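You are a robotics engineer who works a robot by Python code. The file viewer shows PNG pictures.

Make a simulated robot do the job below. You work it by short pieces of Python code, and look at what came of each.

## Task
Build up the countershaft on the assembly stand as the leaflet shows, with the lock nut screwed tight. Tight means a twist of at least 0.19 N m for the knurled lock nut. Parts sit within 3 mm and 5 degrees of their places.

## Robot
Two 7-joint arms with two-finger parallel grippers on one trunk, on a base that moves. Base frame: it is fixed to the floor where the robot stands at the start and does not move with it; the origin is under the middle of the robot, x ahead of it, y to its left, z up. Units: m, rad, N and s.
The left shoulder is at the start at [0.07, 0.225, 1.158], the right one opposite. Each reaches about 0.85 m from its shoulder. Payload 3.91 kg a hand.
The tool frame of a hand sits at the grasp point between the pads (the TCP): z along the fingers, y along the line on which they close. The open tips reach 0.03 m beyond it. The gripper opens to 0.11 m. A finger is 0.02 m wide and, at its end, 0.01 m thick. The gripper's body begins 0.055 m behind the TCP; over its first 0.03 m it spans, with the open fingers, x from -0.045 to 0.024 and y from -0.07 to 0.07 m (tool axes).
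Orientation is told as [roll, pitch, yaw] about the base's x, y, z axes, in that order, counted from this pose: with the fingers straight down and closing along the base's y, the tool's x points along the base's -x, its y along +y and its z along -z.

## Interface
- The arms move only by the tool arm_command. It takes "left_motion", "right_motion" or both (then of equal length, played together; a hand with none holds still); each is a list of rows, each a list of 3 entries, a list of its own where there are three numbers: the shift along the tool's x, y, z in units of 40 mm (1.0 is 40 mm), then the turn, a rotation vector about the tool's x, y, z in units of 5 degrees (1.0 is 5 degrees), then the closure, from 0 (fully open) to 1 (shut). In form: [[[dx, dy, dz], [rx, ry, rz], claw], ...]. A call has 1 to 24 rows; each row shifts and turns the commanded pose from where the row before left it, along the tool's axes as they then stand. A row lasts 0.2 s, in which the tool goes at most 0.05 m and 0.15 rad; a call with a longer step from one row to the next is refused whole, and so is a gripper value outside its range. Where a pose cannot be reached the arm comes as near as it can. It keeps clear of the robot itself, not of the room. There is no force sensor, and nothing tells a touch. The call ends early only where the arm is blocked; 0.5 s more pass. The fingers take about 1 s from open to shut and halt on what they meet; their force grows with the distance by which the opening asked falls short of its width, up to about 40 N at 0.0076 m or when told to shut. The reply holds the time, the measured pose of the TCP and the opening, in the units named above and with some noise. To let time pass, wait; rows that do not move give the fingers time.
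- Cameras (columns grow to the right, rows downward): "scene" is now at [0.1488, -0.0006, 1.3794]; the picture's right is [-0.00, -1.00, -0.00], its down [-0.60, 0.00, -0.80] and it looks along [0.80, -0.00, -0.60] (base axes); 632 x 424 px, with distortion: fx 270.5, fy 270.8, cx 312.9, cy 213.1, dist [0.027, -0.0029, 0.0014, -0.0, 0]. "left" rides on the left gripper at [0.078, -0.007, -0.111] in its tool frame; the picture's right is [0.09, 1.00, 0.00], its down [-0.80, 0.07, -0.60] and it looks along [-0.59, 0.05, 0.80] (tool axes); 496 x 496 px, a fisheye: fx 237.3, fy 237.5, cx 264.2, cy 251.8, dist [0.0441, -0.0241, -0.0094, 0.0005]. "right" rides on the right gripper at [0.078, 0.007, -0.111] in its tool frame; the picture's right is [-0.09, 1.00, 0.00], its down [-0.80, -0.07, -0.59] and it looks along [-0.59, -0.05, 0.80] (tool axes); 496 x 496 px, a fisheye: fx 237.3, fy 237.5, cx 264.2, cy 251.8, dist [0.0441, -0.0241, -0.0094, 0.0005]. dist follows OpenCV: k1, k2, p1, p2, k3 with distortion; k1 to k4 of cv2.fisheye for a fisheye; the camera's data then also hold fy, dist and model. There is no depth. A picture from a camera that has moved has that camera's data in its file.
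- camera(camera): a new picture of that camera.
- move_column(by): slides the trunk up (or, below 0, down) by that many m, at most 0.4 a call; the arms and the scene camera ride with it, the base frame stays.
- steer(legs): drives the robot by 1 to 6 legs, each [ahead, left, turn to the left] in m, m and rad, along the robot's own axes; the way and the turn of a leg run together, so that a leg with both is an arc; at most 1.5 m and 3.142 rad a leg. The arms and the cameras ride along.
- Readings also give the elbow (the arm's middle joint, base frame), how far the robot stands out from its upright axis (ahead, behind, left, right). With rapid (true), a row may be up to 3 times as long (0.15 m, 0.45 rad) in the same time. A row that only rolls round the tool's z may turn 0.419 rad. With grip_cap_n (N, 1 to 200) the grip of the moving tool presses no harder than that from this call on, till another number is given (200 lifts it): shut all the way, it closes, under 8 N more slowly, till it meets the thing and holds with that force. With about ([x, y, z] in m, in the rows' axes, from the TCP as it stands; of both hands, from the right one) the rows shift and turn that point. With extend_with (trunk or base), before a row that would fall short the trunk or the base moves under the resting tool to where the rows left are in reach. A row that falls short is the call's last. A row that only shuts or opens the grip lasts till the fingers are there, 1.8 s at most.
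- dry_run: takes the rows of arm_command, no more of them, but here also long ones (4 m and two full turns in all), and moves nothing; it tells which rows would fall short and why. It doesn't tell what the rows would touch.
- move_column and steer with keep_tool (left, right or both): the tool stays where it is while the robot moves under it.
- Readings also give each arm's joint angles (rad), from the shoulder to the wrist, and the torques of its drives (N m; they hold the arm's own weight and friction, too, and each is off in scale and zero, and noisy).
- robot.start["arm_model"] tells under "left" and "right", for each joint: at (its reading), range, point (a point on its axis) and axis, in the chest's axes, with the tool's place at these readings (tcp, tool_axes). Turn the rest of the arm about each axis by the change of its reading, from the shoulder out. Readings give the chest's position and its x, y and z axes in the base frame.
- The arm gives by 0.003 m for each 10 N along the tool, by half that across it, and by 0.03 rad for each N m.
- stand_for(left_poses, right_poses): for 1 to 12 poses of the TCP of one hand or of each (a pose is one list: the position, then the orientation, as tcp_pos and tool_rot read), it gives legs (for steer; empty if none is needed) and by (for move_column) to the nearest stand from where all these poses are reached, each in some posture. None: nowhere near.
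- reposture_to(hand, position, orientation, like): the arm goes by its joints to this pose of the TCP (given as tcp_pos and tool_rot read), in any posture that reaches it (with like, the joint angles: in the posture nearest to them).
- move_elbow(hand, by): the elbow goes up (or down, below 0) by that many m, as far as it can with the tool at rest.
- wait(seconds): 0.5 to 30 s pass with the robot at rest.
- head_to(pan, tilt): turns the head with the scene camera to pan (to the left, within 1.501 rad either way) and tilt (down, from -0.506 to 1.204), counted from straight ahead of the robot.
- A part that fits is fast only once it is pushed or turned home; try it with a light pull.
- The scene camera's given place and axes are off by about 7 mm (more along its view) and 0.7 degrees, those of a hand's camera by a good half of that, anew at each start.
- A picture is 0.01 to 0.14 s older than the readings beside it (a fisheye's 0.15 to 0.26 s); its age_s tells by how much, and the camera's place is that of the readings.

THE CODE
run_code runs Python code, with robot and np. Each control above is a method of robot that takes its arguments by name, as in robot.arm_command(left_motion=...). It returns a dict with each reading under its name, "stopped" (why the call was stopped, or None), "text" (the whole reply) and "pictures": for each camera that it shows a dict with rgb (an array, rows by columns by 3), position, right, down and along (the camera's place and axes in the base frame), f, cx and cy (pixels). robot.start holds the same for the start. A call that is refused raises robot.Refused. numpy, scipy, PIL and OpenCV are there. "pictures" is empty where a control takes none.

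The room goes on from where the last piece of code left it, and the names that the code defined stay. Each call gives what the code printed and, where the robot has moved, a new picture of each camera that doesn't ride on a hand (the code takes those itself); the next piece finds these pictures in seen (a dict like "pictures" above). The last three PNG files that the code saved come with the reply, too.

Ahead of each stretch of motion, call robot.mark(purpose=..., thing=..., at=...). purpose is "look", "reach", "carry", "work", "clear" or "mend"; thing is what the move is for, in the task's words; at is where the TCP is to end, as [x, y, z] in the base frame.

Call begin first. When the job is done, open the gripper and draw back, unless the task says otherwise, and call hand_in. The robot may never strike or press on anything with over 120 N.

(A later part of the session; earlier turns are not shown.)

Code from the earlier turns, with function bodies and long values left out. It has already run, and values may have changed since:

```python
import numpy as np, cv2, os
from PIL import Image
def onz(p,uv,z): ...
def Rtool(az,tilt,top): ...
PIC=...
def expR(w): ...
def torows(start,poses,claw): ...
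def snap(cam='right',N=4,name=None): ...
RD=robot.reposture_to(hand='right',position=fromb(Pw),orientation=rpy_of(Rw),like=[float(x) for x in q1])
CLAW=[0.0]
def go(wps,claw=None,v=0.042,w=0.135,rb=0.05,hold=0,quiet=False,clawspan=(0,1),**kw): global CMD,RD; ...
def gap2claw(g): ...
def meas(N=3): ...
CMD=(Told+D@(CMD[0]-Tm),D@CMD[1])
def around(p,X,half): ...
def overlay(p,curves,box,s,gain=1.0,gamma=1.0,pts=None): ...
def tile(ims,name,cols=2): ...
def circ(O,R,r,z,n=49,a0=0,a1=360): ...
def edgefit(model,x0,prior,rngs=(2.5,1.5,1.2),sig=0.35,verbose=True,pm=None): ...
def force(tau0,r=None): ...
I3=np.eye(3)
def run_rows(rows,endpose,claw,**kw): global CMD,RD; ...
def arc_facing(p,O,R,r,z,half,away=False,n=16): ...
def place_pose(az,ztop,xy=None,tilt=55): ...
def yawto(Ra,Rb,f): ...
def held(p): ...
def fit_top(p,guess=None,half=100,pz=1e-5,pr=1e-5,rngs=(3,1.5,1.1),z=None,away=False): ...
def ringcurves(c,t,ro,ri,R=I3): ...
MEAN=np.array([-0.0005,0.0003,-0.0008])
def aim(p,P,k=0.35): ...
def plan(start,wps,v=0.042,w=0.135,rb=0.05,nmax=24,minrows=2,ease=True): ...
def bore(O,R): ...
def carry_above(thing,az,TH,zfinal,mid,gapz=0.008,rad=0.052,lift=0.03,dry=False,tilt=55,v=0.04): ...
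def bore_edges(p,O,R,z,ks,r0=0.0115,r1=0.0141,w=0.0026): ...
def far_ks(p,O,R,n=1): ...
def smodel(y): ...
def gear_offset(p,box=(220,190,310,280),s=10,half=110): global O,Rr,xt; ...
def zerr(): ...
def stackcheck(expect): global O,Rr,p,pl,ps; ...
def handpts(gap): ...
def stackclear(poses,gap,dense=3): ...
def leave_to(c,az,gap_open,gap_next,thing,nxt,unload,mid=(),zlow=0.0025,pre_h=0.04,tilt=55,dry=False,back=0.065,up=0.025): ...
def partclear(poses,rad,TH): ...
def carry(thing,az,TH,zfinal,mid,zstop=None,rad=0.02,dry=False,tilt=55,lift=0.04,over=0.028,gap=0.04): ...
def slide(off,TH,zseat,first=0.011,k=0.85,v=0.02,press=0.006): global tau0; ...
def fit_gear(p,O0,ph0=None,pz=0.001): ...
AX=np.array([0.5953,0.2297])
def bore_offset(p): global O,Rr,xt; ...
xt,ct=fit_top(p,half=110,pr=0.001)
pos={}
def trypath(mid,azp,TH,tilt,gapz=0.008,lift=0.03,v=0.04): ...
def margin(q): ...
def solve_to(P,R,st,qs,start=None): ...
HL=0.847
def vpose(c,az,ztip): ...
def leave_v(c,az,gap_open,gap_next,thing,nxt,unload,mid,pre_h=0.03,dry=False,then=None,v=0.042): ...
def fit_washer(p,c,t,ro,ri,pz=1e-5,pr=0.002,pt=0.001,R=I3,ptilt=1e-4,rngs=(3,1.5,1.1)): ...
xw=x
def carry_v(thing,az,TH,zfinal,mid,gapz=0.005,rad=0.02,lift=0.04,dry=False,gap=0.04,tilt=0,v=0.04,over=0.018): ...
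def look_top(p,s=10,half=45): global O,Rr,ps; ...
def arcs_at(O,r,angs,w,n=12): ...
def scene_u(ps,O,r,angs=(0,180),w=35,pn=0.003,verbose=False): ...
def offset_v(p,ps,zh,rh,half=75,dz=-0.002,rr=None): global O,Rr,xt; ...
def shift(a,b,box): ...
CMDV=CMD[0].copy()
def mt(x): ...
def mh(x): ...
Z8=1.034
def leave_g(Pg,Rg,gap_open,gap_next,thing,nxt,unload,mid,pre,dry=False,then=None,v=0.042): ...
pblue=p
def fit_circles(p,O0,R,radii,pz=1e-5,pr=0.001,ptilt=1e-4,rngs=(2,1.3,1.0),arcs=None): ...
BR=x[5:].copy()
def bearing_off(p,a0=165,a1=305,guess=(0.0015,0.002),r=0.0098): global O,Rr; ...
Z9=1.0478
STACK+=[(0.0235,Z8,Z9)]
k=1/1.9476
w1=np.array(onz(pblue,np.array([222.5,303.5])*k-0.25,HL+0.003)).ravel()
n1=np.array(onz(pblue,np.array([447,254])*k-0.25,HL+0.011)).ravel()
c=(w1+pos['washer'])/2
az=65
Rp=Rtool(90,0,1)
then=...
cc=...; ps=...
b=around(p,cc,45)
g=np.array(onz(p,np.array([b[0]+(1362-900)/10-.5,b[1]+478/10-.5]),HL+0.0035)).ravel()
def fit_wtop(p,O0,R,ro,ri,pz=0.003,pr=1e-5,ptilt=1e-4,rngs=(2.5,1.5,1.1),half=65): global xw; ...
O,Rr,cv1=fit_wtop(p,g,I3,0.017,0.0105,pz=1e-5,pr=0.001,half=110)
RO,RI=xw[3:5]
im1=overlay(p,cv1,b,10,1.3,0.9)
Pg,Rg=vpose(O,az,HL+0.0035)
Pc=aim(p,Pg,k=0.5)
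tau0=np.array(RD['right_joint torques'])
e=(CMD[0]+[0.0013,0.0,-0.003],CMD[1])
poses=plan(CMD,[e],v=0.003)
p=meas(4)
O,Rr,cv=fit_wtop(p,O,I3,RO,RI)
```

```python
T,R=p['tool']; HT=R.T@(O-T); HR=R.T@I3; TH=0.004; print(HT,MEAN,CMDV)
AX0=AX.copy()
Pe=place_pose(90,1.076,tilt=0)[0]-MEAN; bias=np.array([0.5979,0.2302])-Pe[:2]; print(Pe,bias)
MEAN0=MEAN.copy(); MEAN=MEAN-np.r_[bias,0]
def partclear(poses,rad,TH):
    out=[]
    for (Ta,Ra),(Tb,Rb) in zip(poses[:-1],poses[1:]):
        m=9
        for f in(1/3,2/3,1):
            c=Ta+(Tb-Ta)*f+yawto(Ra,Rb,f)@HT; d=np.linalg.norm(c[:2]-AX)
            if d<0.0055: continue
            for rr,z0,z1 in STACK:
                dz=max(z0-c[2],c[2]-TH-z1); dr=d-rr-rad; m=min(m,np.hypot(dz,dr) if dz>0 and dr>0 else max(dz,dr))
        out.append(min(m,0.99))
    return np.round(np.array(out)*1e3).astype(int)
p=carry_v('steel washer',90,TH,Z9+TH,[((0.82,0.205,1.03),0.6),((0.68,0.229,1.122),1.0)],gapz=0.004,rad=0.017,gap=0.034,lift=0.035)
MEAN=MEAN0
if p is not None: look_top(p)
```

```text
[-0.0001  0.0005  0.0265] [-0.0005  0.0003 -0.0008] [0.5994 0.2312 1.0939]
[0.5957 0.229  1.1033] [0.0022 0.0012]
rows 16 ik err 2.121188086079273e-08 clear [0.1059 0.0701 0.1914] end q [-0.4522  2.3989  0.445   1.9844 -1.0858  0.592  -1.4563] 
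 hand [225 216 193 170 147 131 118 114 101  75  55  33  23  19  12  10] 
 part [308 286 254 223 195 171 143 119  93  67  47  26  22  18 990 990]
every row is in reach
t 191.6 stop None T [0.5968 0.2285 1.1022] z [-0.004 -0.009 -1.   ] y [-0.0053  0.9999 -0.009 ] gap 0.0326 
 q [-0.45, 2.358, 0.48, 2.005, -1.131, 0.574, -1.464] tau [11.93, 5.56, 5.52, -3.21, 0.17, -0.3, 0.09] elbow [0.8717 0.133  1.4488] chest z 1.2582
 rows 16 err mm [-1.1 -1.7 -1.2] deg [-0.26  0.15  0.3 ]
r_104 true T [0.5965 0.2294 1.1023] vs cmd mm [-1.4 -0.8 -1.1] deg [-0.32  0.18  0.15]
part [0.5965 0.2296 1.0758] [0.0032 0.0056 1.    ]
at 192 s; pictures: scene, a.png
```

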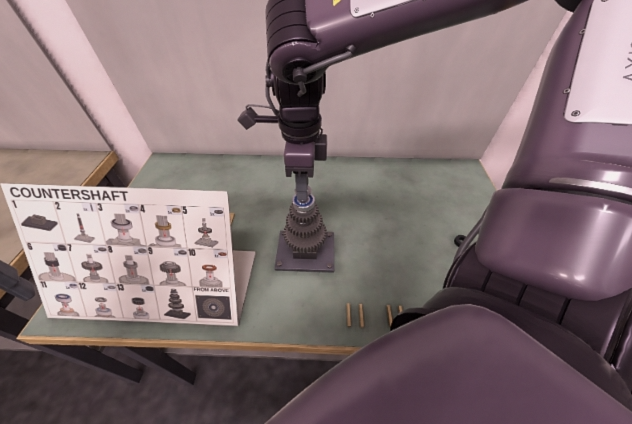

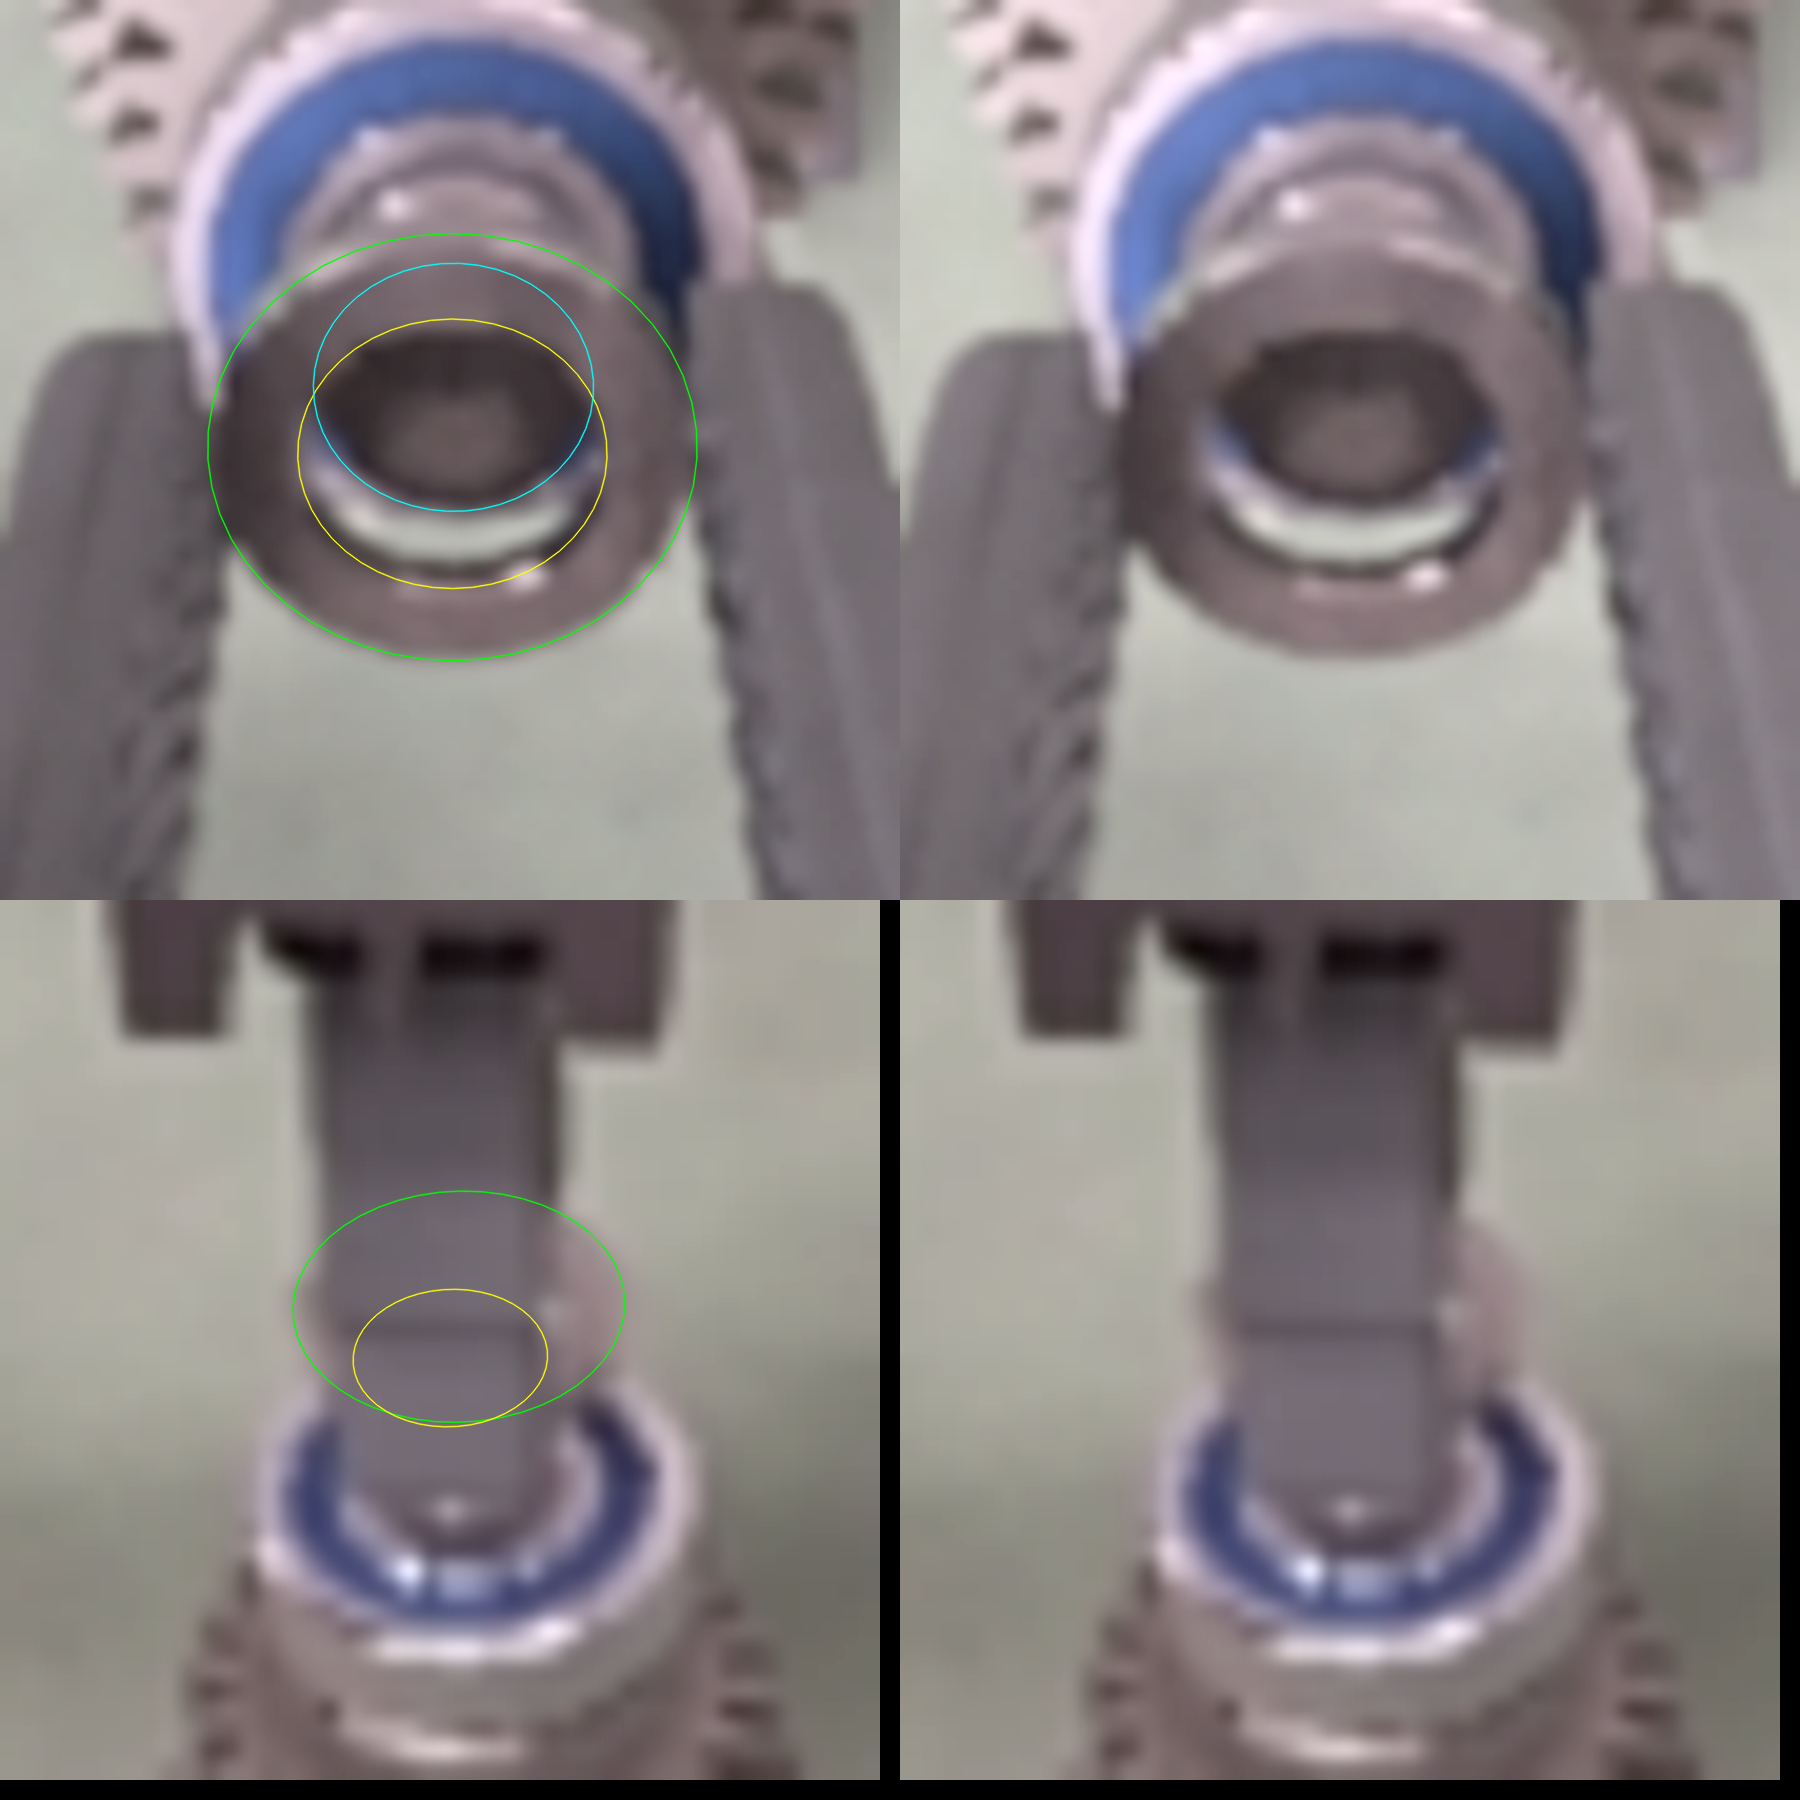

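```python
def offset_seal(p,ps,ro,dz=-0.002,half=100,top_half=50,wang=30):
    global O,Rr,xs,xt
    O,Rr=held(p)
    def model(x): return [(p,arc_facing(p,x[:3],I3,BR[2],0,half,False,40)),(p,arc_facing(p,x[:3],I3,BR[1],0,min(half,75),False,24))]
    xs,sd=edgefit(model,np.r_[0.596,0.2298,Z9],[.003,.003,.004],rngs=(3,1.5,1.1)); print('seal',xs,sd)
    xt,ct=fit_top(p,half=top_half,away=True,rngs=(2,1.1),z=xs[2]+0.0205)
    print('top',xt,' part - seal mm',(O[:2]-xs[:2])*1e3,'part - top',(O[:2]-xt[:2])*1e3,'part top above seal',O[2]-xs[2])
    a,ca=scene_u(ps,O+[0,0,dz],ro,w=wang); b,cb=scene_u(ps,np.r_[0.596,0.2298,Z9],BR[2],angs=(-20,200),w=40)
    print('scene: part',a,'seal',b,'du mm',(a[0]-b[0])*1e3)
    tile([overlay(p,[circ(O,Rr,RO,0),circ(O,Rr,RI,0),ct]+[e[1] for e in model(xs)],around(p,O,60),8,1.2,0.8),overlay(ps,ca+cb,around(ps,np.r_[AX,1.06],22),20,1.2,0.85)],'a.png')
offset_seal(p,ps,RO)
```

```text
res -0.01/0.12(38) 0.03/0.30(24)
seal [0.5963 0.2299 1.0468] [0.0003 0.0001 0.0008]
res -0.01/0.33(24)
top [0.596  0.2299 1.0673 0.01  ]  part - seal mm [ 0.1973 -0.313 ] part - top [ 0.503  -0.3064] part top above seal 0.029027494789320984
scene: part [0.5969 0.2313 0.0165] seal [0.5966 0.2308 0.0196] du mm 0.24681281397398447
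at 192 s; pictures: a.png
```

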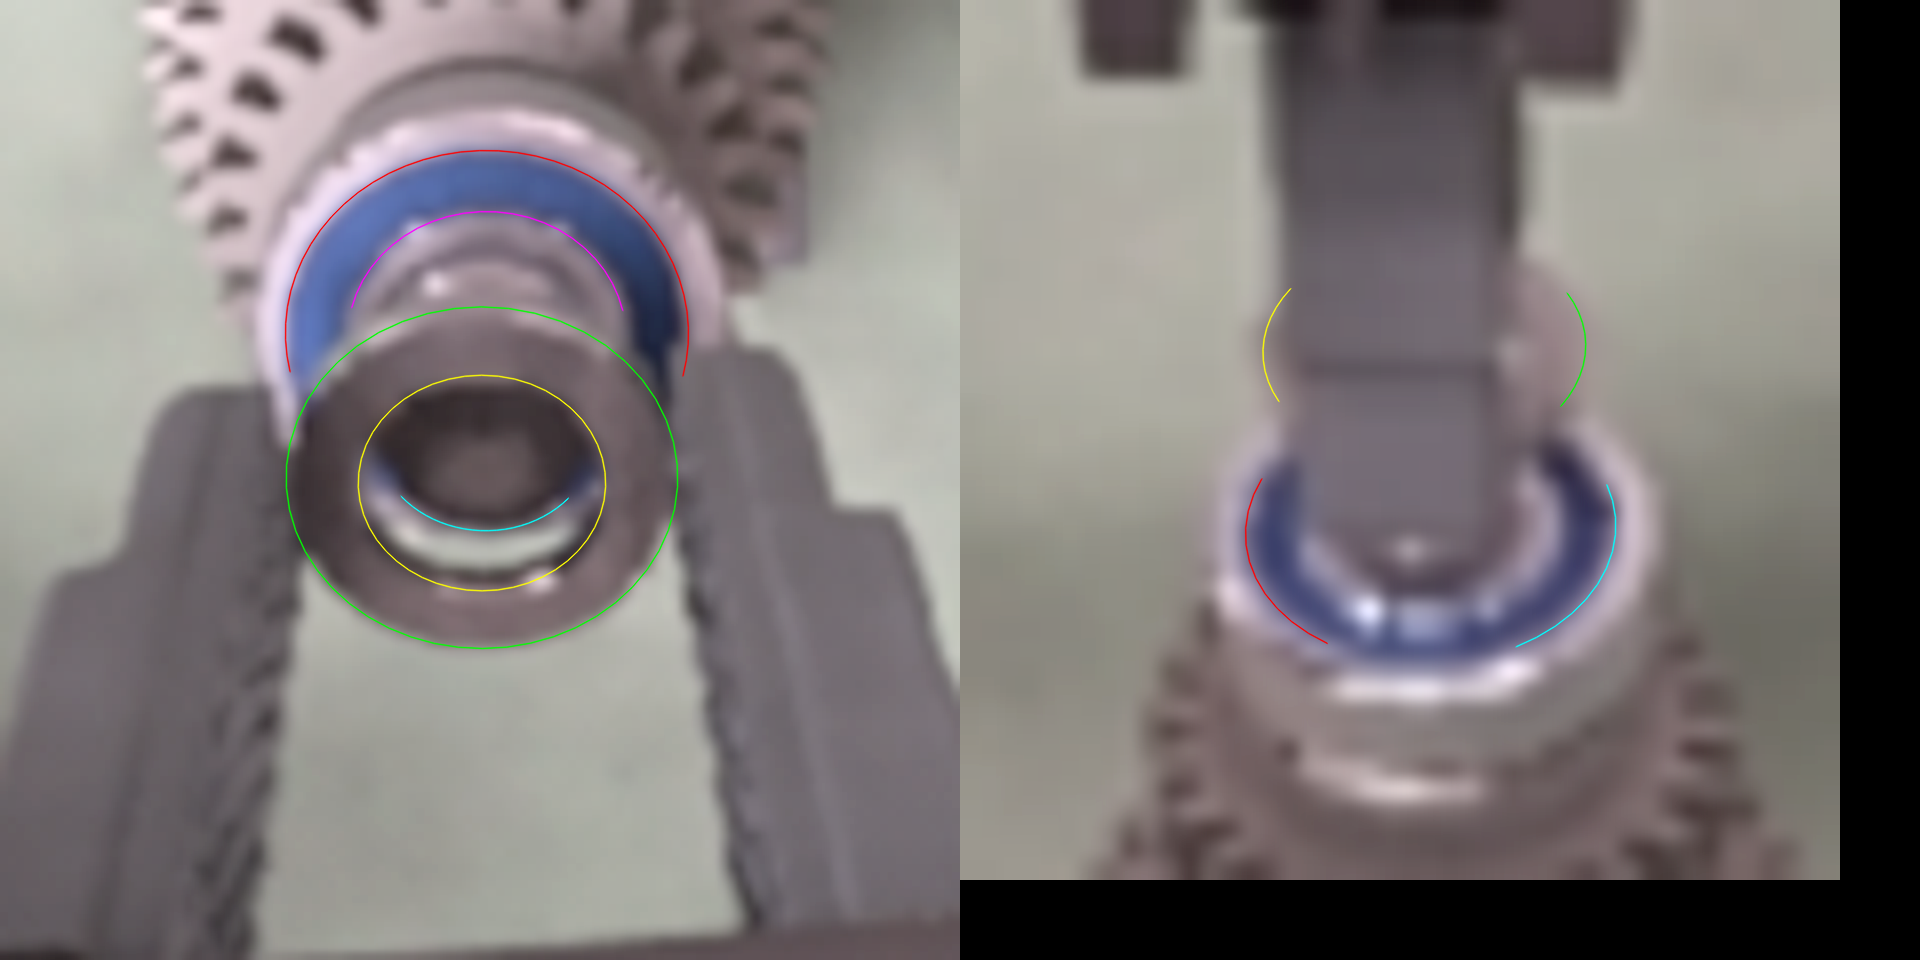

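```python
tau0=np.array(RD['right_joint torques']); ztop_above=O[2]-xs[2]; CMDW=CMD[0].copy()
go([(CMD[0]+[-0.0002,0.0004,-0.010],CMD[1])],v=0.003); F=force(tau0); print('F',np.round(F,1))
p=meas(4); O,Rr=held(p)
box=around(p,O,45); tile([overlay(p,[circ(O,Rr,RO,0),circ(O,Rr,RI,0)],box,10,1.2,0.8),overlay(p,[],box,10,1.2,0.8)],'a.png')
```

```text
t 193.0 stop None T [0.5963 0.23   1.0939] z [-0.005  -0.009  -0.9999] y [-0.0053  0.9999 -0.009 ] gap 0.0326 
 q [-0.471, 2.354, 0.473, 2.005, -1.112, 0.553, -1.459] tau [12.36, 4.82, 5.36, -3.31, 0.14, -0.45, 0.05] elbow [0.8691 0.1332 1.4465] chest z 1.2582
 rows 5 err mm [-1.4 -0.6  0.5] deg [-0.26  0.21  0.3 ]
F [-1.4 -0.5 -0.2 -0.  -0.3 -0. ]
r_106 true T [0.5957 0.229  1.0934] vs cmd mm [-2.  -1.6 -0. ] deg [-0.24  0.19  0.11]
at 193 s; pictures: scene, a.png
```

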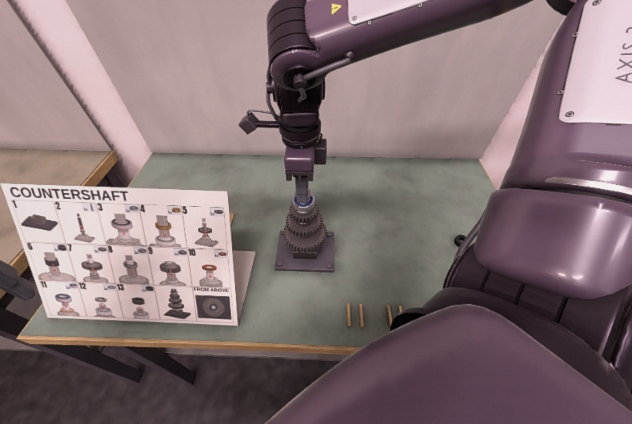

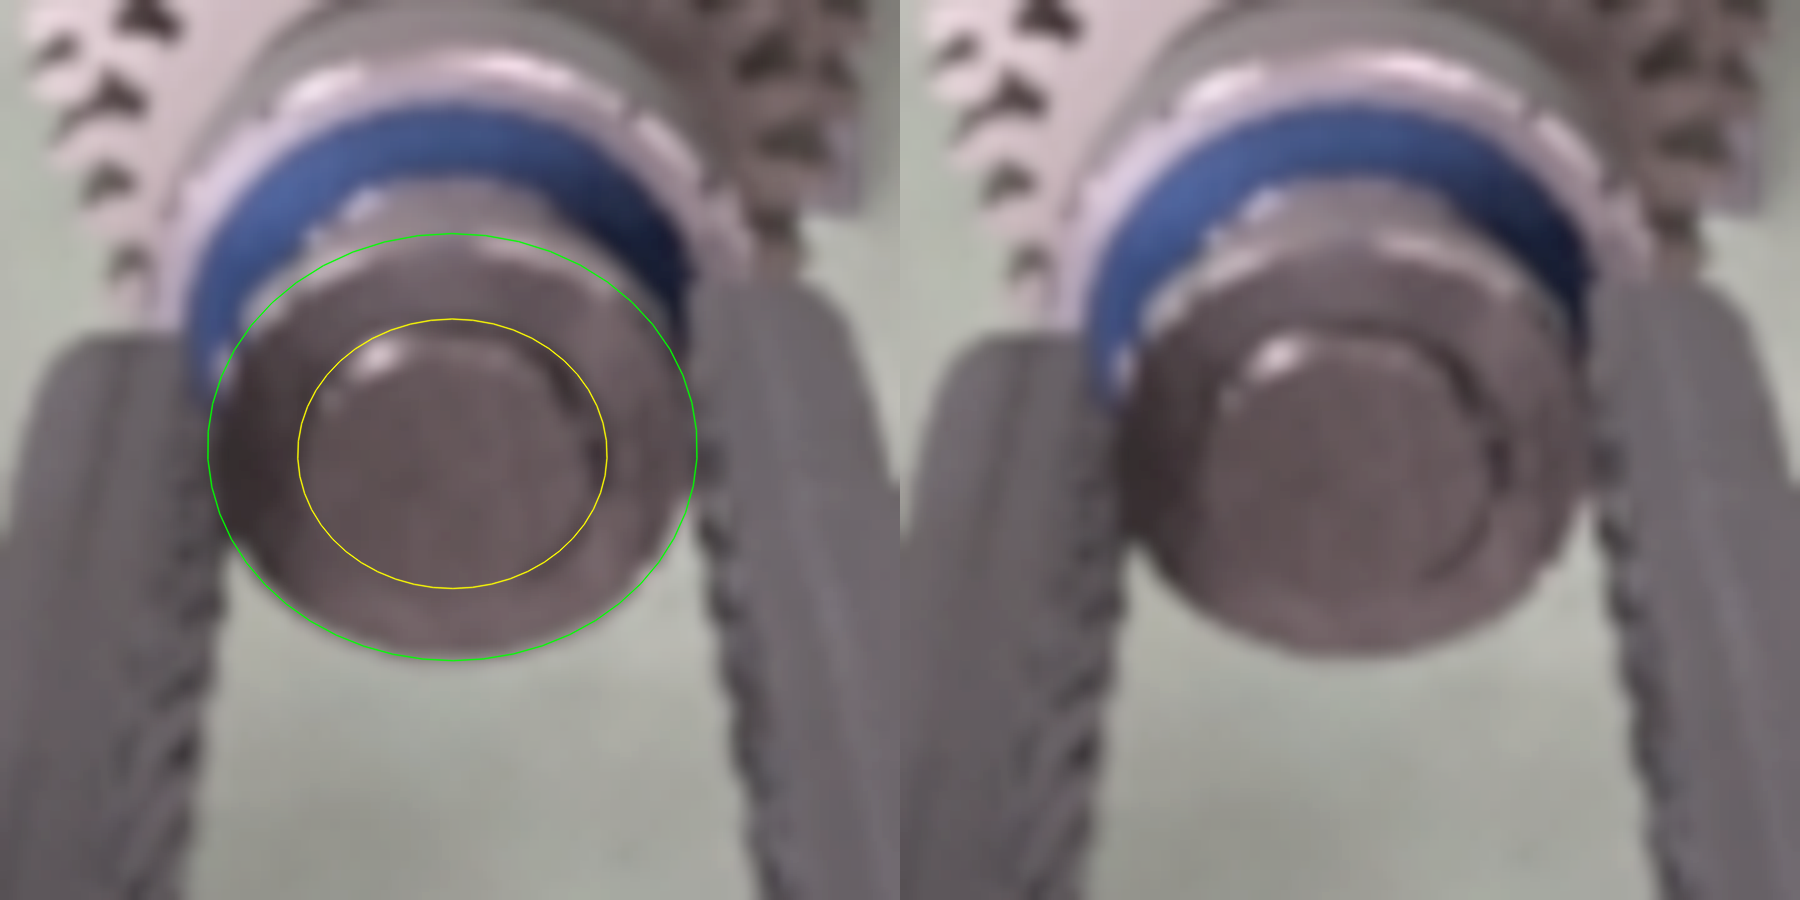

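```python
tau0=np.array(RD['right_joint torques'])
go([(CMD[0]+[0,0,-0.012],CMD[1],0.007),(CMD[0]+[0,0,-0.017],CMD[1],0.003,0.002)],rb=0.002); print('F',np.round(force(tau0),1))
p=meas(5); O,Rr=held(p); print(O)
def model(x): return [(p,arc_facing(p,x[:3],I3,BR[2],0,60,False,30))]
y,sd=edgefit(lambda y:model(np.r_[O[0],y]),np.r_[O[1],Z9],[.001,.004],rngs=(2,1.1)); print('seal z',y,'washer top above',O[2]-y[1])
x,sd=edgefit(lambda x:[(p,arc_facing(p,np.r_[O[0],x[1],x[0]],I3,0.0098,0,60,True,20))],[1.068,O[1]],[.006,.001],rngs=(3,1.1)); print('top z',x,'above washer',x[0]-O[2])
box=around(p,O,55); tile([overlay(p,[circ(O,Rr,RO,0),model(np.r_[O[0],y])[0][1],circ(np.r_[O[0],x[1],x[0]],I3,0.0098,0)],box,8,1.2,0.8),overlay(p,[],box,8,1.3,0.7)],'a.png')
```

```text
t 194.1 stop None T [0.5968 0.2296 1.0802] z [-0.005 -0.006 -1.   ] y [-0.0043  1.     -0.006 ] gap 0.0326 
 q [-0.501, 2.351, 0.466, 2.011, -1.086, 0.52, -1.449] tau [8.39, 5.03, 4.06, -2.19, 0.28, -0.36, 0.13] elbow [0.867  0.1407 1.4414] chest z 1.2587
 rows 5 err mm [-0.9 -1.   3.8] deg [-0.09  0.21  0.24]
F [ 3.  -0.1  8.9  0.1  0.5  0.1]
r_107 true T [0.595  0.23   1.0795] vs cmd mm [-2.7 -0.6  3.1] deg [-0.21  0.24  0.14]
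[0.595  0.2303 1.053 ]
res -0.02/0.18(29)
seal z [0.23   1.0489] washer top above 0.004102458589716029
res 0.02/0.13(19)
top z [1.0683 0.2298] above washer 0.015241173281476783
at 194 s; pictures: scene, a.png
```

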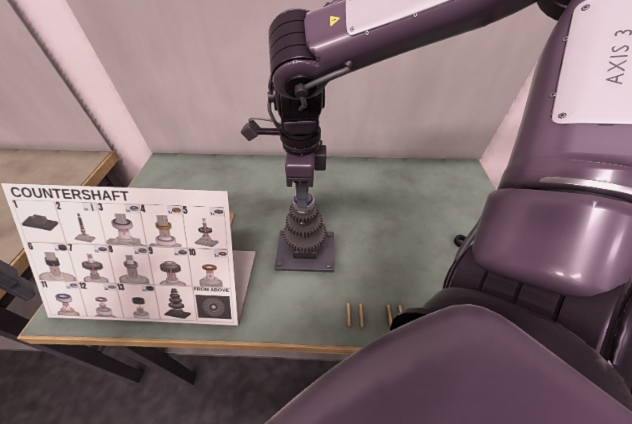

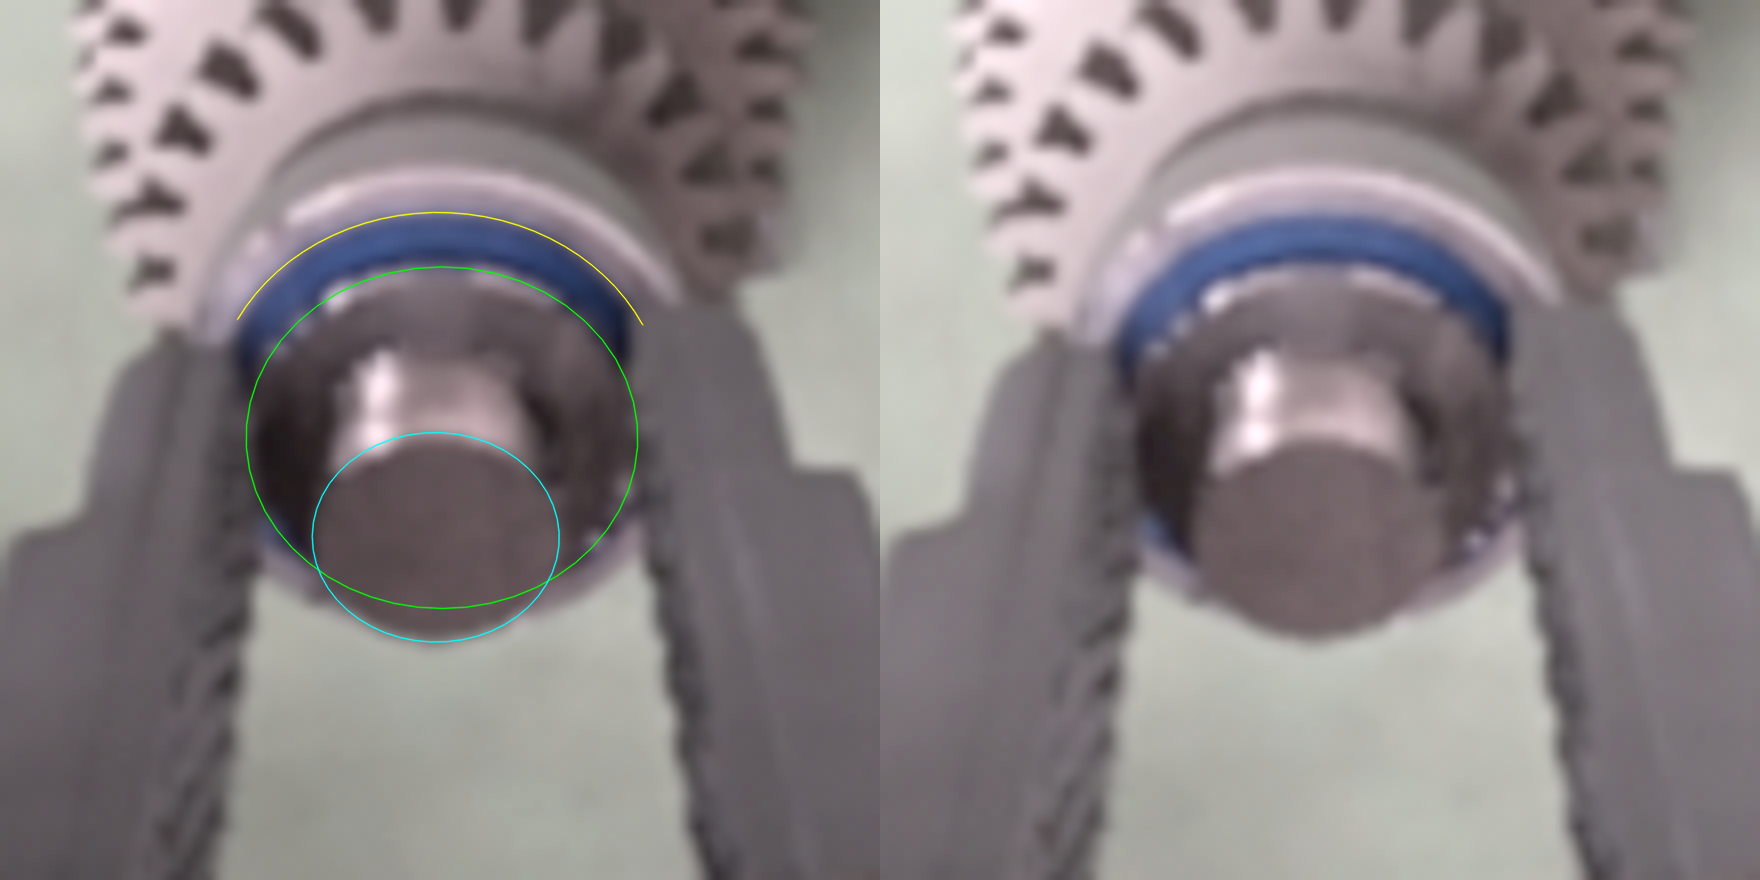

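```python
Z10=1.0525; STACK+=[(0.017,Z9,Z10)]
c=np.array([1.0158,0.2715]); az=100
Pg,Rg=vpose(c,az,HL+0.004); Rp=Rtool(168,0,1)
then=[(Pg+[0,0,0.04],Rg),(np.array([0.85,0.255,1.02]),yawto(Rg,Rp,.2)),(np.array([0.69,0.235,1.13]),yawto(Rg,Rp,.7)),(np.r_[AX,1.125],Rp),(np.r_[AX,1.085],Rp)]
p=leave_g(Pg,Rg,0.05,0.058,'steel washer','lock nut',0.004,[(CMD[0]+[0.055,0,0.02],0.05),((0.86,0.255,1.02),0.6)],Pg+[0,0,0.035],then=then)
if p is not None:
    cc=np.r_[c[:2],HL]; ps=snap('scene',6)
    tile([overlay(p,ringcurves(cc,0.012,0.018,0.0095),around(p,cc+[0,0,.008],45),10,1.5,0.7),overlay(p,[],around(p,cc+[0,0,.008],45),10,2.2,0.7),overlay(ps,[],(270,175,340,245),12,1.2,0.85)],'a.png')
```

```text
rows 13 ik err 0.0000 clear [0.1008 0.0566 0.174 ] stack mm [  5  14  43  74 101 108] end q [ 0.3205  2.0079 -1.3242  1.6947 -0.573   0.3103 -2.6439]
every row is in reach
t 195.0 stop None T [0.5974 0.2288 1.0803] z [-0.006 -0.008 -1.   ] y [-0.0033  1.     -0.008 ] gap 0.0496 
 q [-0.499, 2.349, 0.464, 2.014, -1.087, 0.52, -1.449] tau [12.43, 4.66, 5.67, -2.96, 0.04, -0.26, 0.09] elbow [0.8684 0.14   1.4394] chest z 1.2601
 rows 2 err mm [-0.3 -1.8 -0.1] deg [-0.21  0.27  0.19]
t 198.1 stop None T [1.0167 0.2692 0.9152] z [ 0.0025 -0.0026 -1.    ] y [-0.1714  0.9852 -0.003 ] gap 0.0576 
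 q [0.363, 2.11, -1.316, 1.765, -0.621, 0.346, -2.651] tau [1.99, 13.81, 4.32, -2.33, 0.03, -0.28, 0.11] elbow [1.021  0.0616 1.3876] chest z 1.2572
 rows 13 err mm [ 0.9 -2.3 -0.8] deg [-0.15 -0.14 -0.13]
r_108 true T [1.0162 0.2697 0.9145] vs cmd mm [ 0.4 -1.8 -1.5] deg [-0.21 -0.17 -0.19]
at 198 s; pictures: scene, a.png
```

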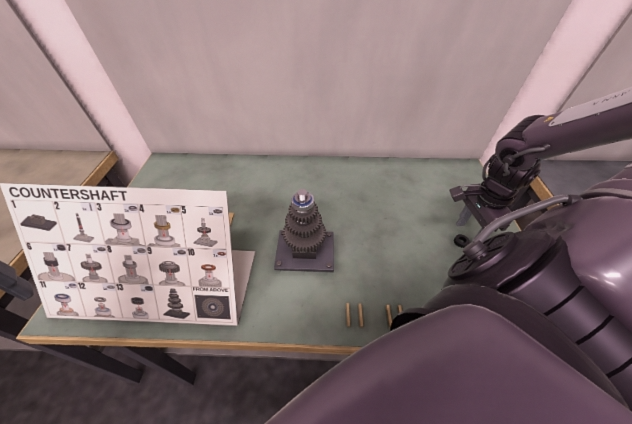

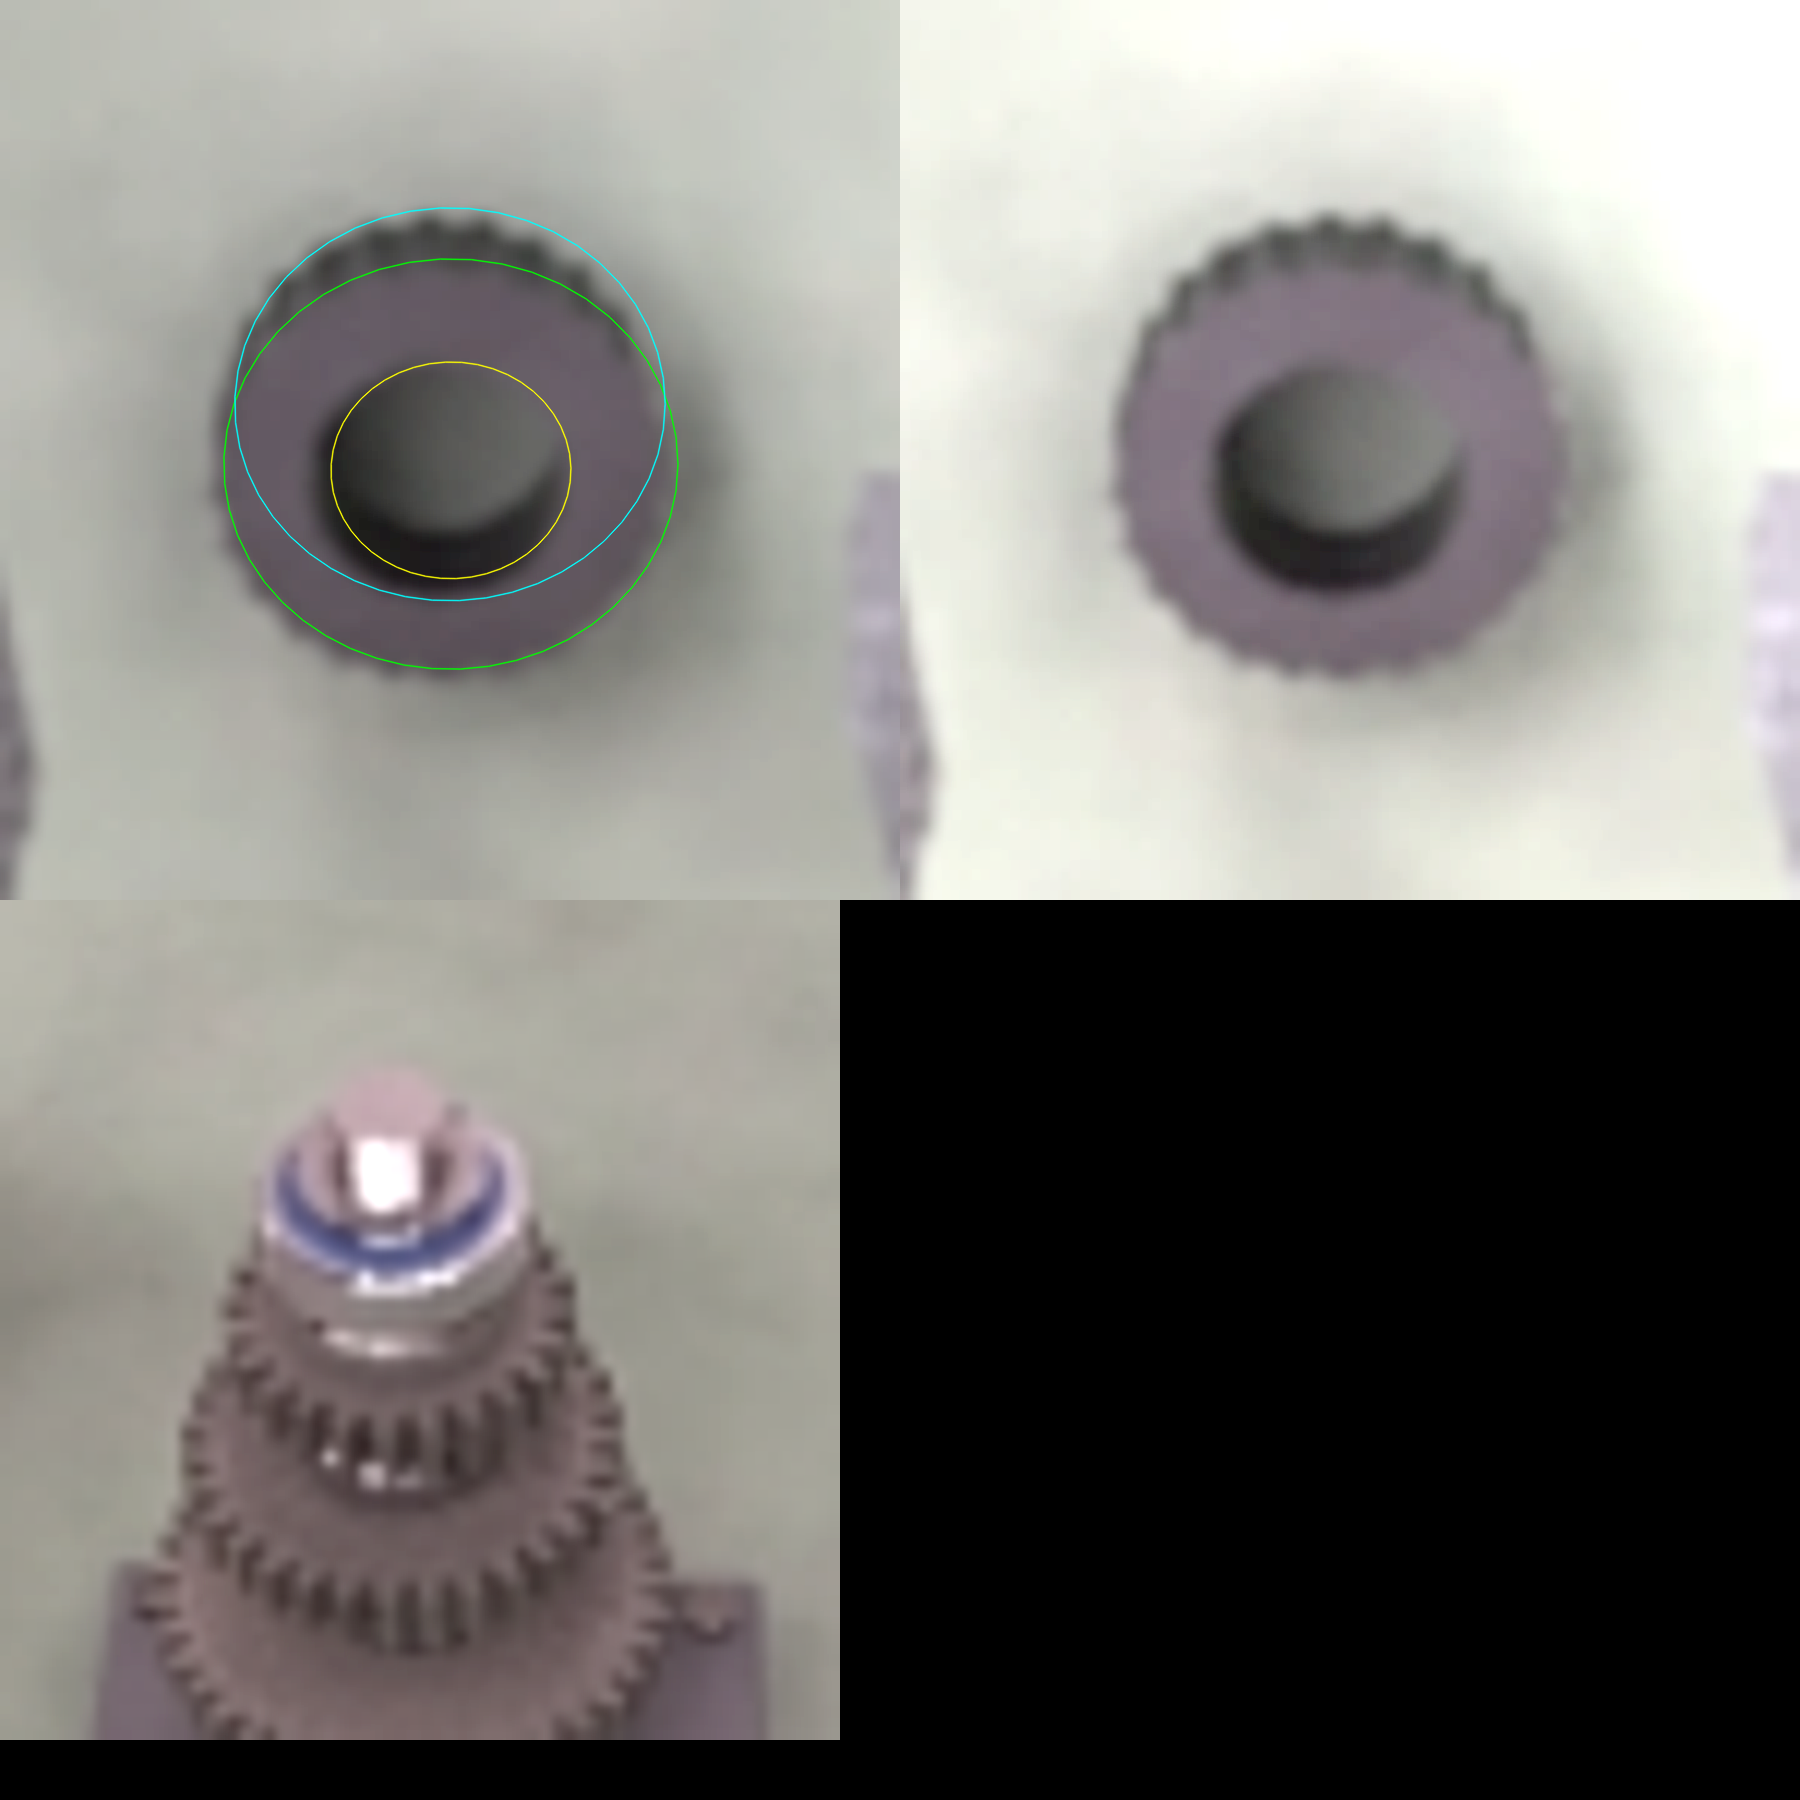

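```python
def nut_model(p,O,R,ro,ri,h,side=120):
    B=O-R[:,2]*h
    return [(p,arc_facing(p,O,R,ri,0,95,True,30)),(p,arc_facing(p,B,R,ri,0,50,True,16)),(p,arc_facing(p,O,R,ro,0,side,True,50)),(p,arc_facing(p,B,R,ro,0,60,False,30)),(p,arc_facing(p,O,R,ro,0,50,False,30))]
def fit_nut(p,O0,ro,ri,h,pz=1e-5,pr=0.001,ph=0.003,side=80,R=I3,rngs=(2.5,1.5,1.1),use=range(5)):
    def model(x): m=nut_model(p,x[:3],R,x[3],x[4],x[5],side); return [m[i] for i in use]
    x,sd=edgefit(model,np.r_[O0,ro,ri,h],[.003,.003,pz,pr,pr,ph],rngs=rngs); print(p['name'],x); return x,[e[1] for e in model(x)]
pn1=p; ims=[]
for q,g in [(pn1,(1.0163,0.2705)),(pblue,(1.0158,0.2715)),(PIC['r_100'],(1.016,0.271))]:
    x,cv=fit_nut(q,np.r_[g,0.860],0.0177,0.010,0.0115,rngs=(3,2,1.2,1)); ims.append(overlay(q,cv,around(q,x[:3],32),10,1.8,0.7))
    if q is pn1: xn=x
Image.fromarray(np.hstack(ims)).save('a.png')
```

```text
res -0.00/0.09(30) -0.02/0.15(16) -0.01/0.19(50) -0.00/0.18(30) 0.09/0.20(27)
r_108 [1.0163 0.2706 0.86   0.0179 0.01   0.0118]
res 0.01/0.09(30) -0.01/0.07(16) -0.01/0.13(50) 0.01/0.13(30) -0.00/0.17(30)
r_90 [1.0152 0.2714 0.86   0.0177 0.01   0.0118]
res 0.01/0.09(30) -0.05/0.08(14) -0.00/0.11(50) -0.02/0.12(30) 0.03/0.14(30)
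r_100 [1.0147 0.273  0.86   0.0178 0.0099 0.0122]
at 198 s; pictures: a.png
```

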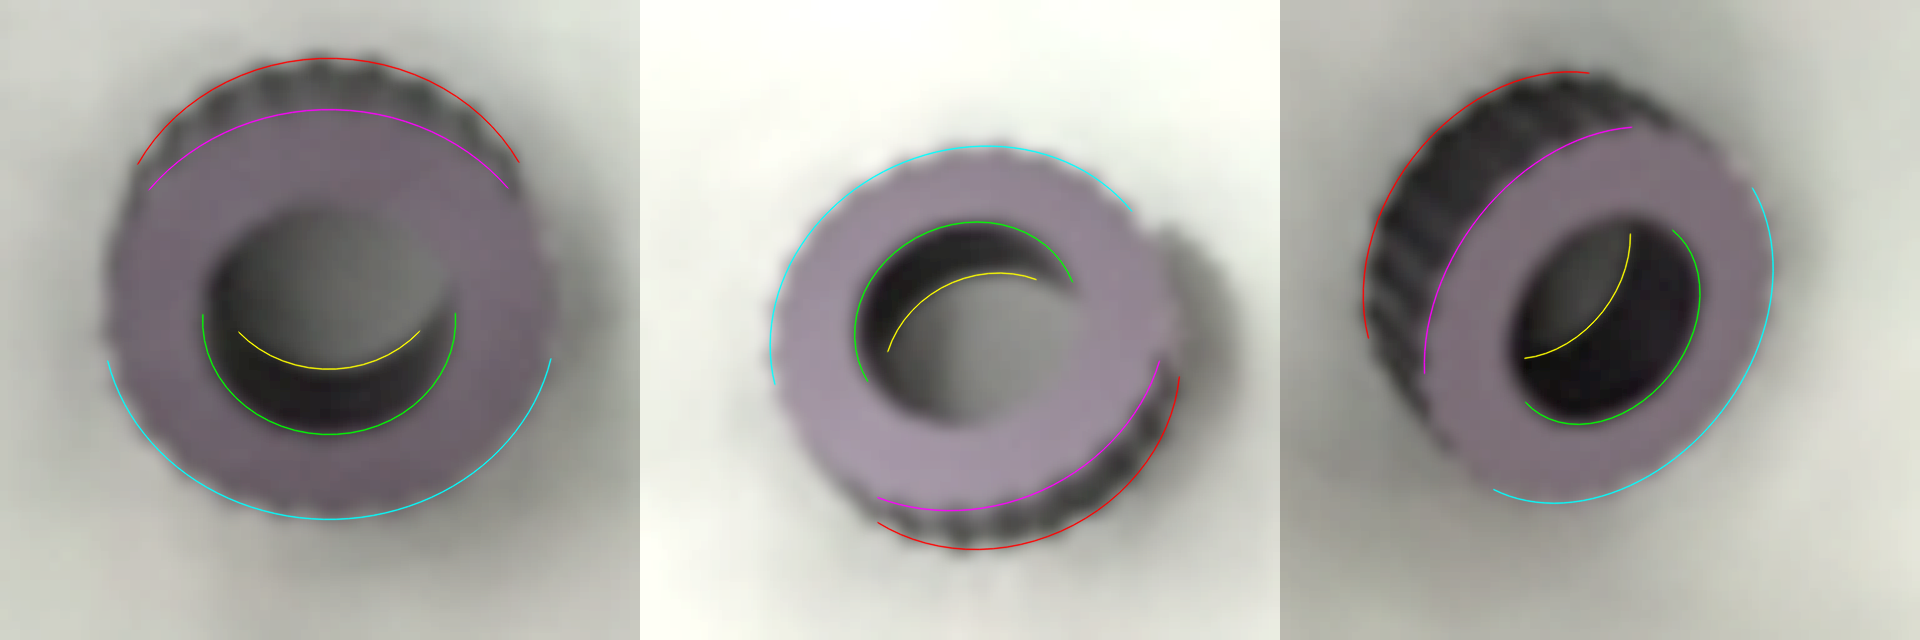

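```python
RO,RI,TH=0.0178,0.010,0.012
Pg=np.array([1.0162,0.2707,0.8828]); Rg=Rtool(az,0,1); Pc=aim(p,Pg,k=0.6); print(Pc)
tau0=np.array(RD['right_joint torques'])
go([(Pc+[0,0,0.010],Rg),(Pc,Rg,0.005)],claw=gap2claw(0.048),v=0.014); print(force(tau0))
p=meas(4); x,cv=fit_nut(p,np.r_[Pg[:2],0.861],RO,RI,TH,pz=0.003,pr=1e-5,ph=1e-5,side=70); O=x[:3]
print('centre in tool',p['tool'][1].T@(O-p['tool'][0]))
tile([overlay(p,cv,around(p,O,55),8,1.8,0.7),overlay(p,[],around(p,O,55),8,1.8,0.7)],'a.png')
```

```text
[1.0161 0.2717 0.884 ]
t 199.5 stop None T [1.0157 0.2714 0.8835] z [ 0.0002 -0.001  -1.    ] y [-0.1714  0.9852 -0.001 ] gap 0.0478 
 q [0.346, 2.03, -1.339, 1.716, -0.579, 0.307, -2.646] tau [2.42, 14.29, 4.18, -1.91, -0.01, -0.3, 0.12] elbow [1.0249 0.0734 1.363 ] chest z 1.2572
 rows 5 err mm [-0.4 -0.3 -0.5] deg [-0.06 -0.01 -0.13]
[ 0.5487  1.5195 -1.5092 -0.2655  0.0747  0.0094]
r_110 true T [1.0146 0.2724 0.8837] vs cmd mm [-1.5  0.7 -0.3] deg [-0.05 -0.01 -0.1 ]
res -0.00/0.16(30) -0.17/0.29(14) -0.01/0.20(50) 0.02/0.21(30) 0.01/0.29(25)
r_110 [1.0141 0.2719 0.8614 0.0178 0.01   0.012 ]
centre in tool [ 0.0006 -0.0003  0.0224]
at 199 s; pictures: scene, a.png
```

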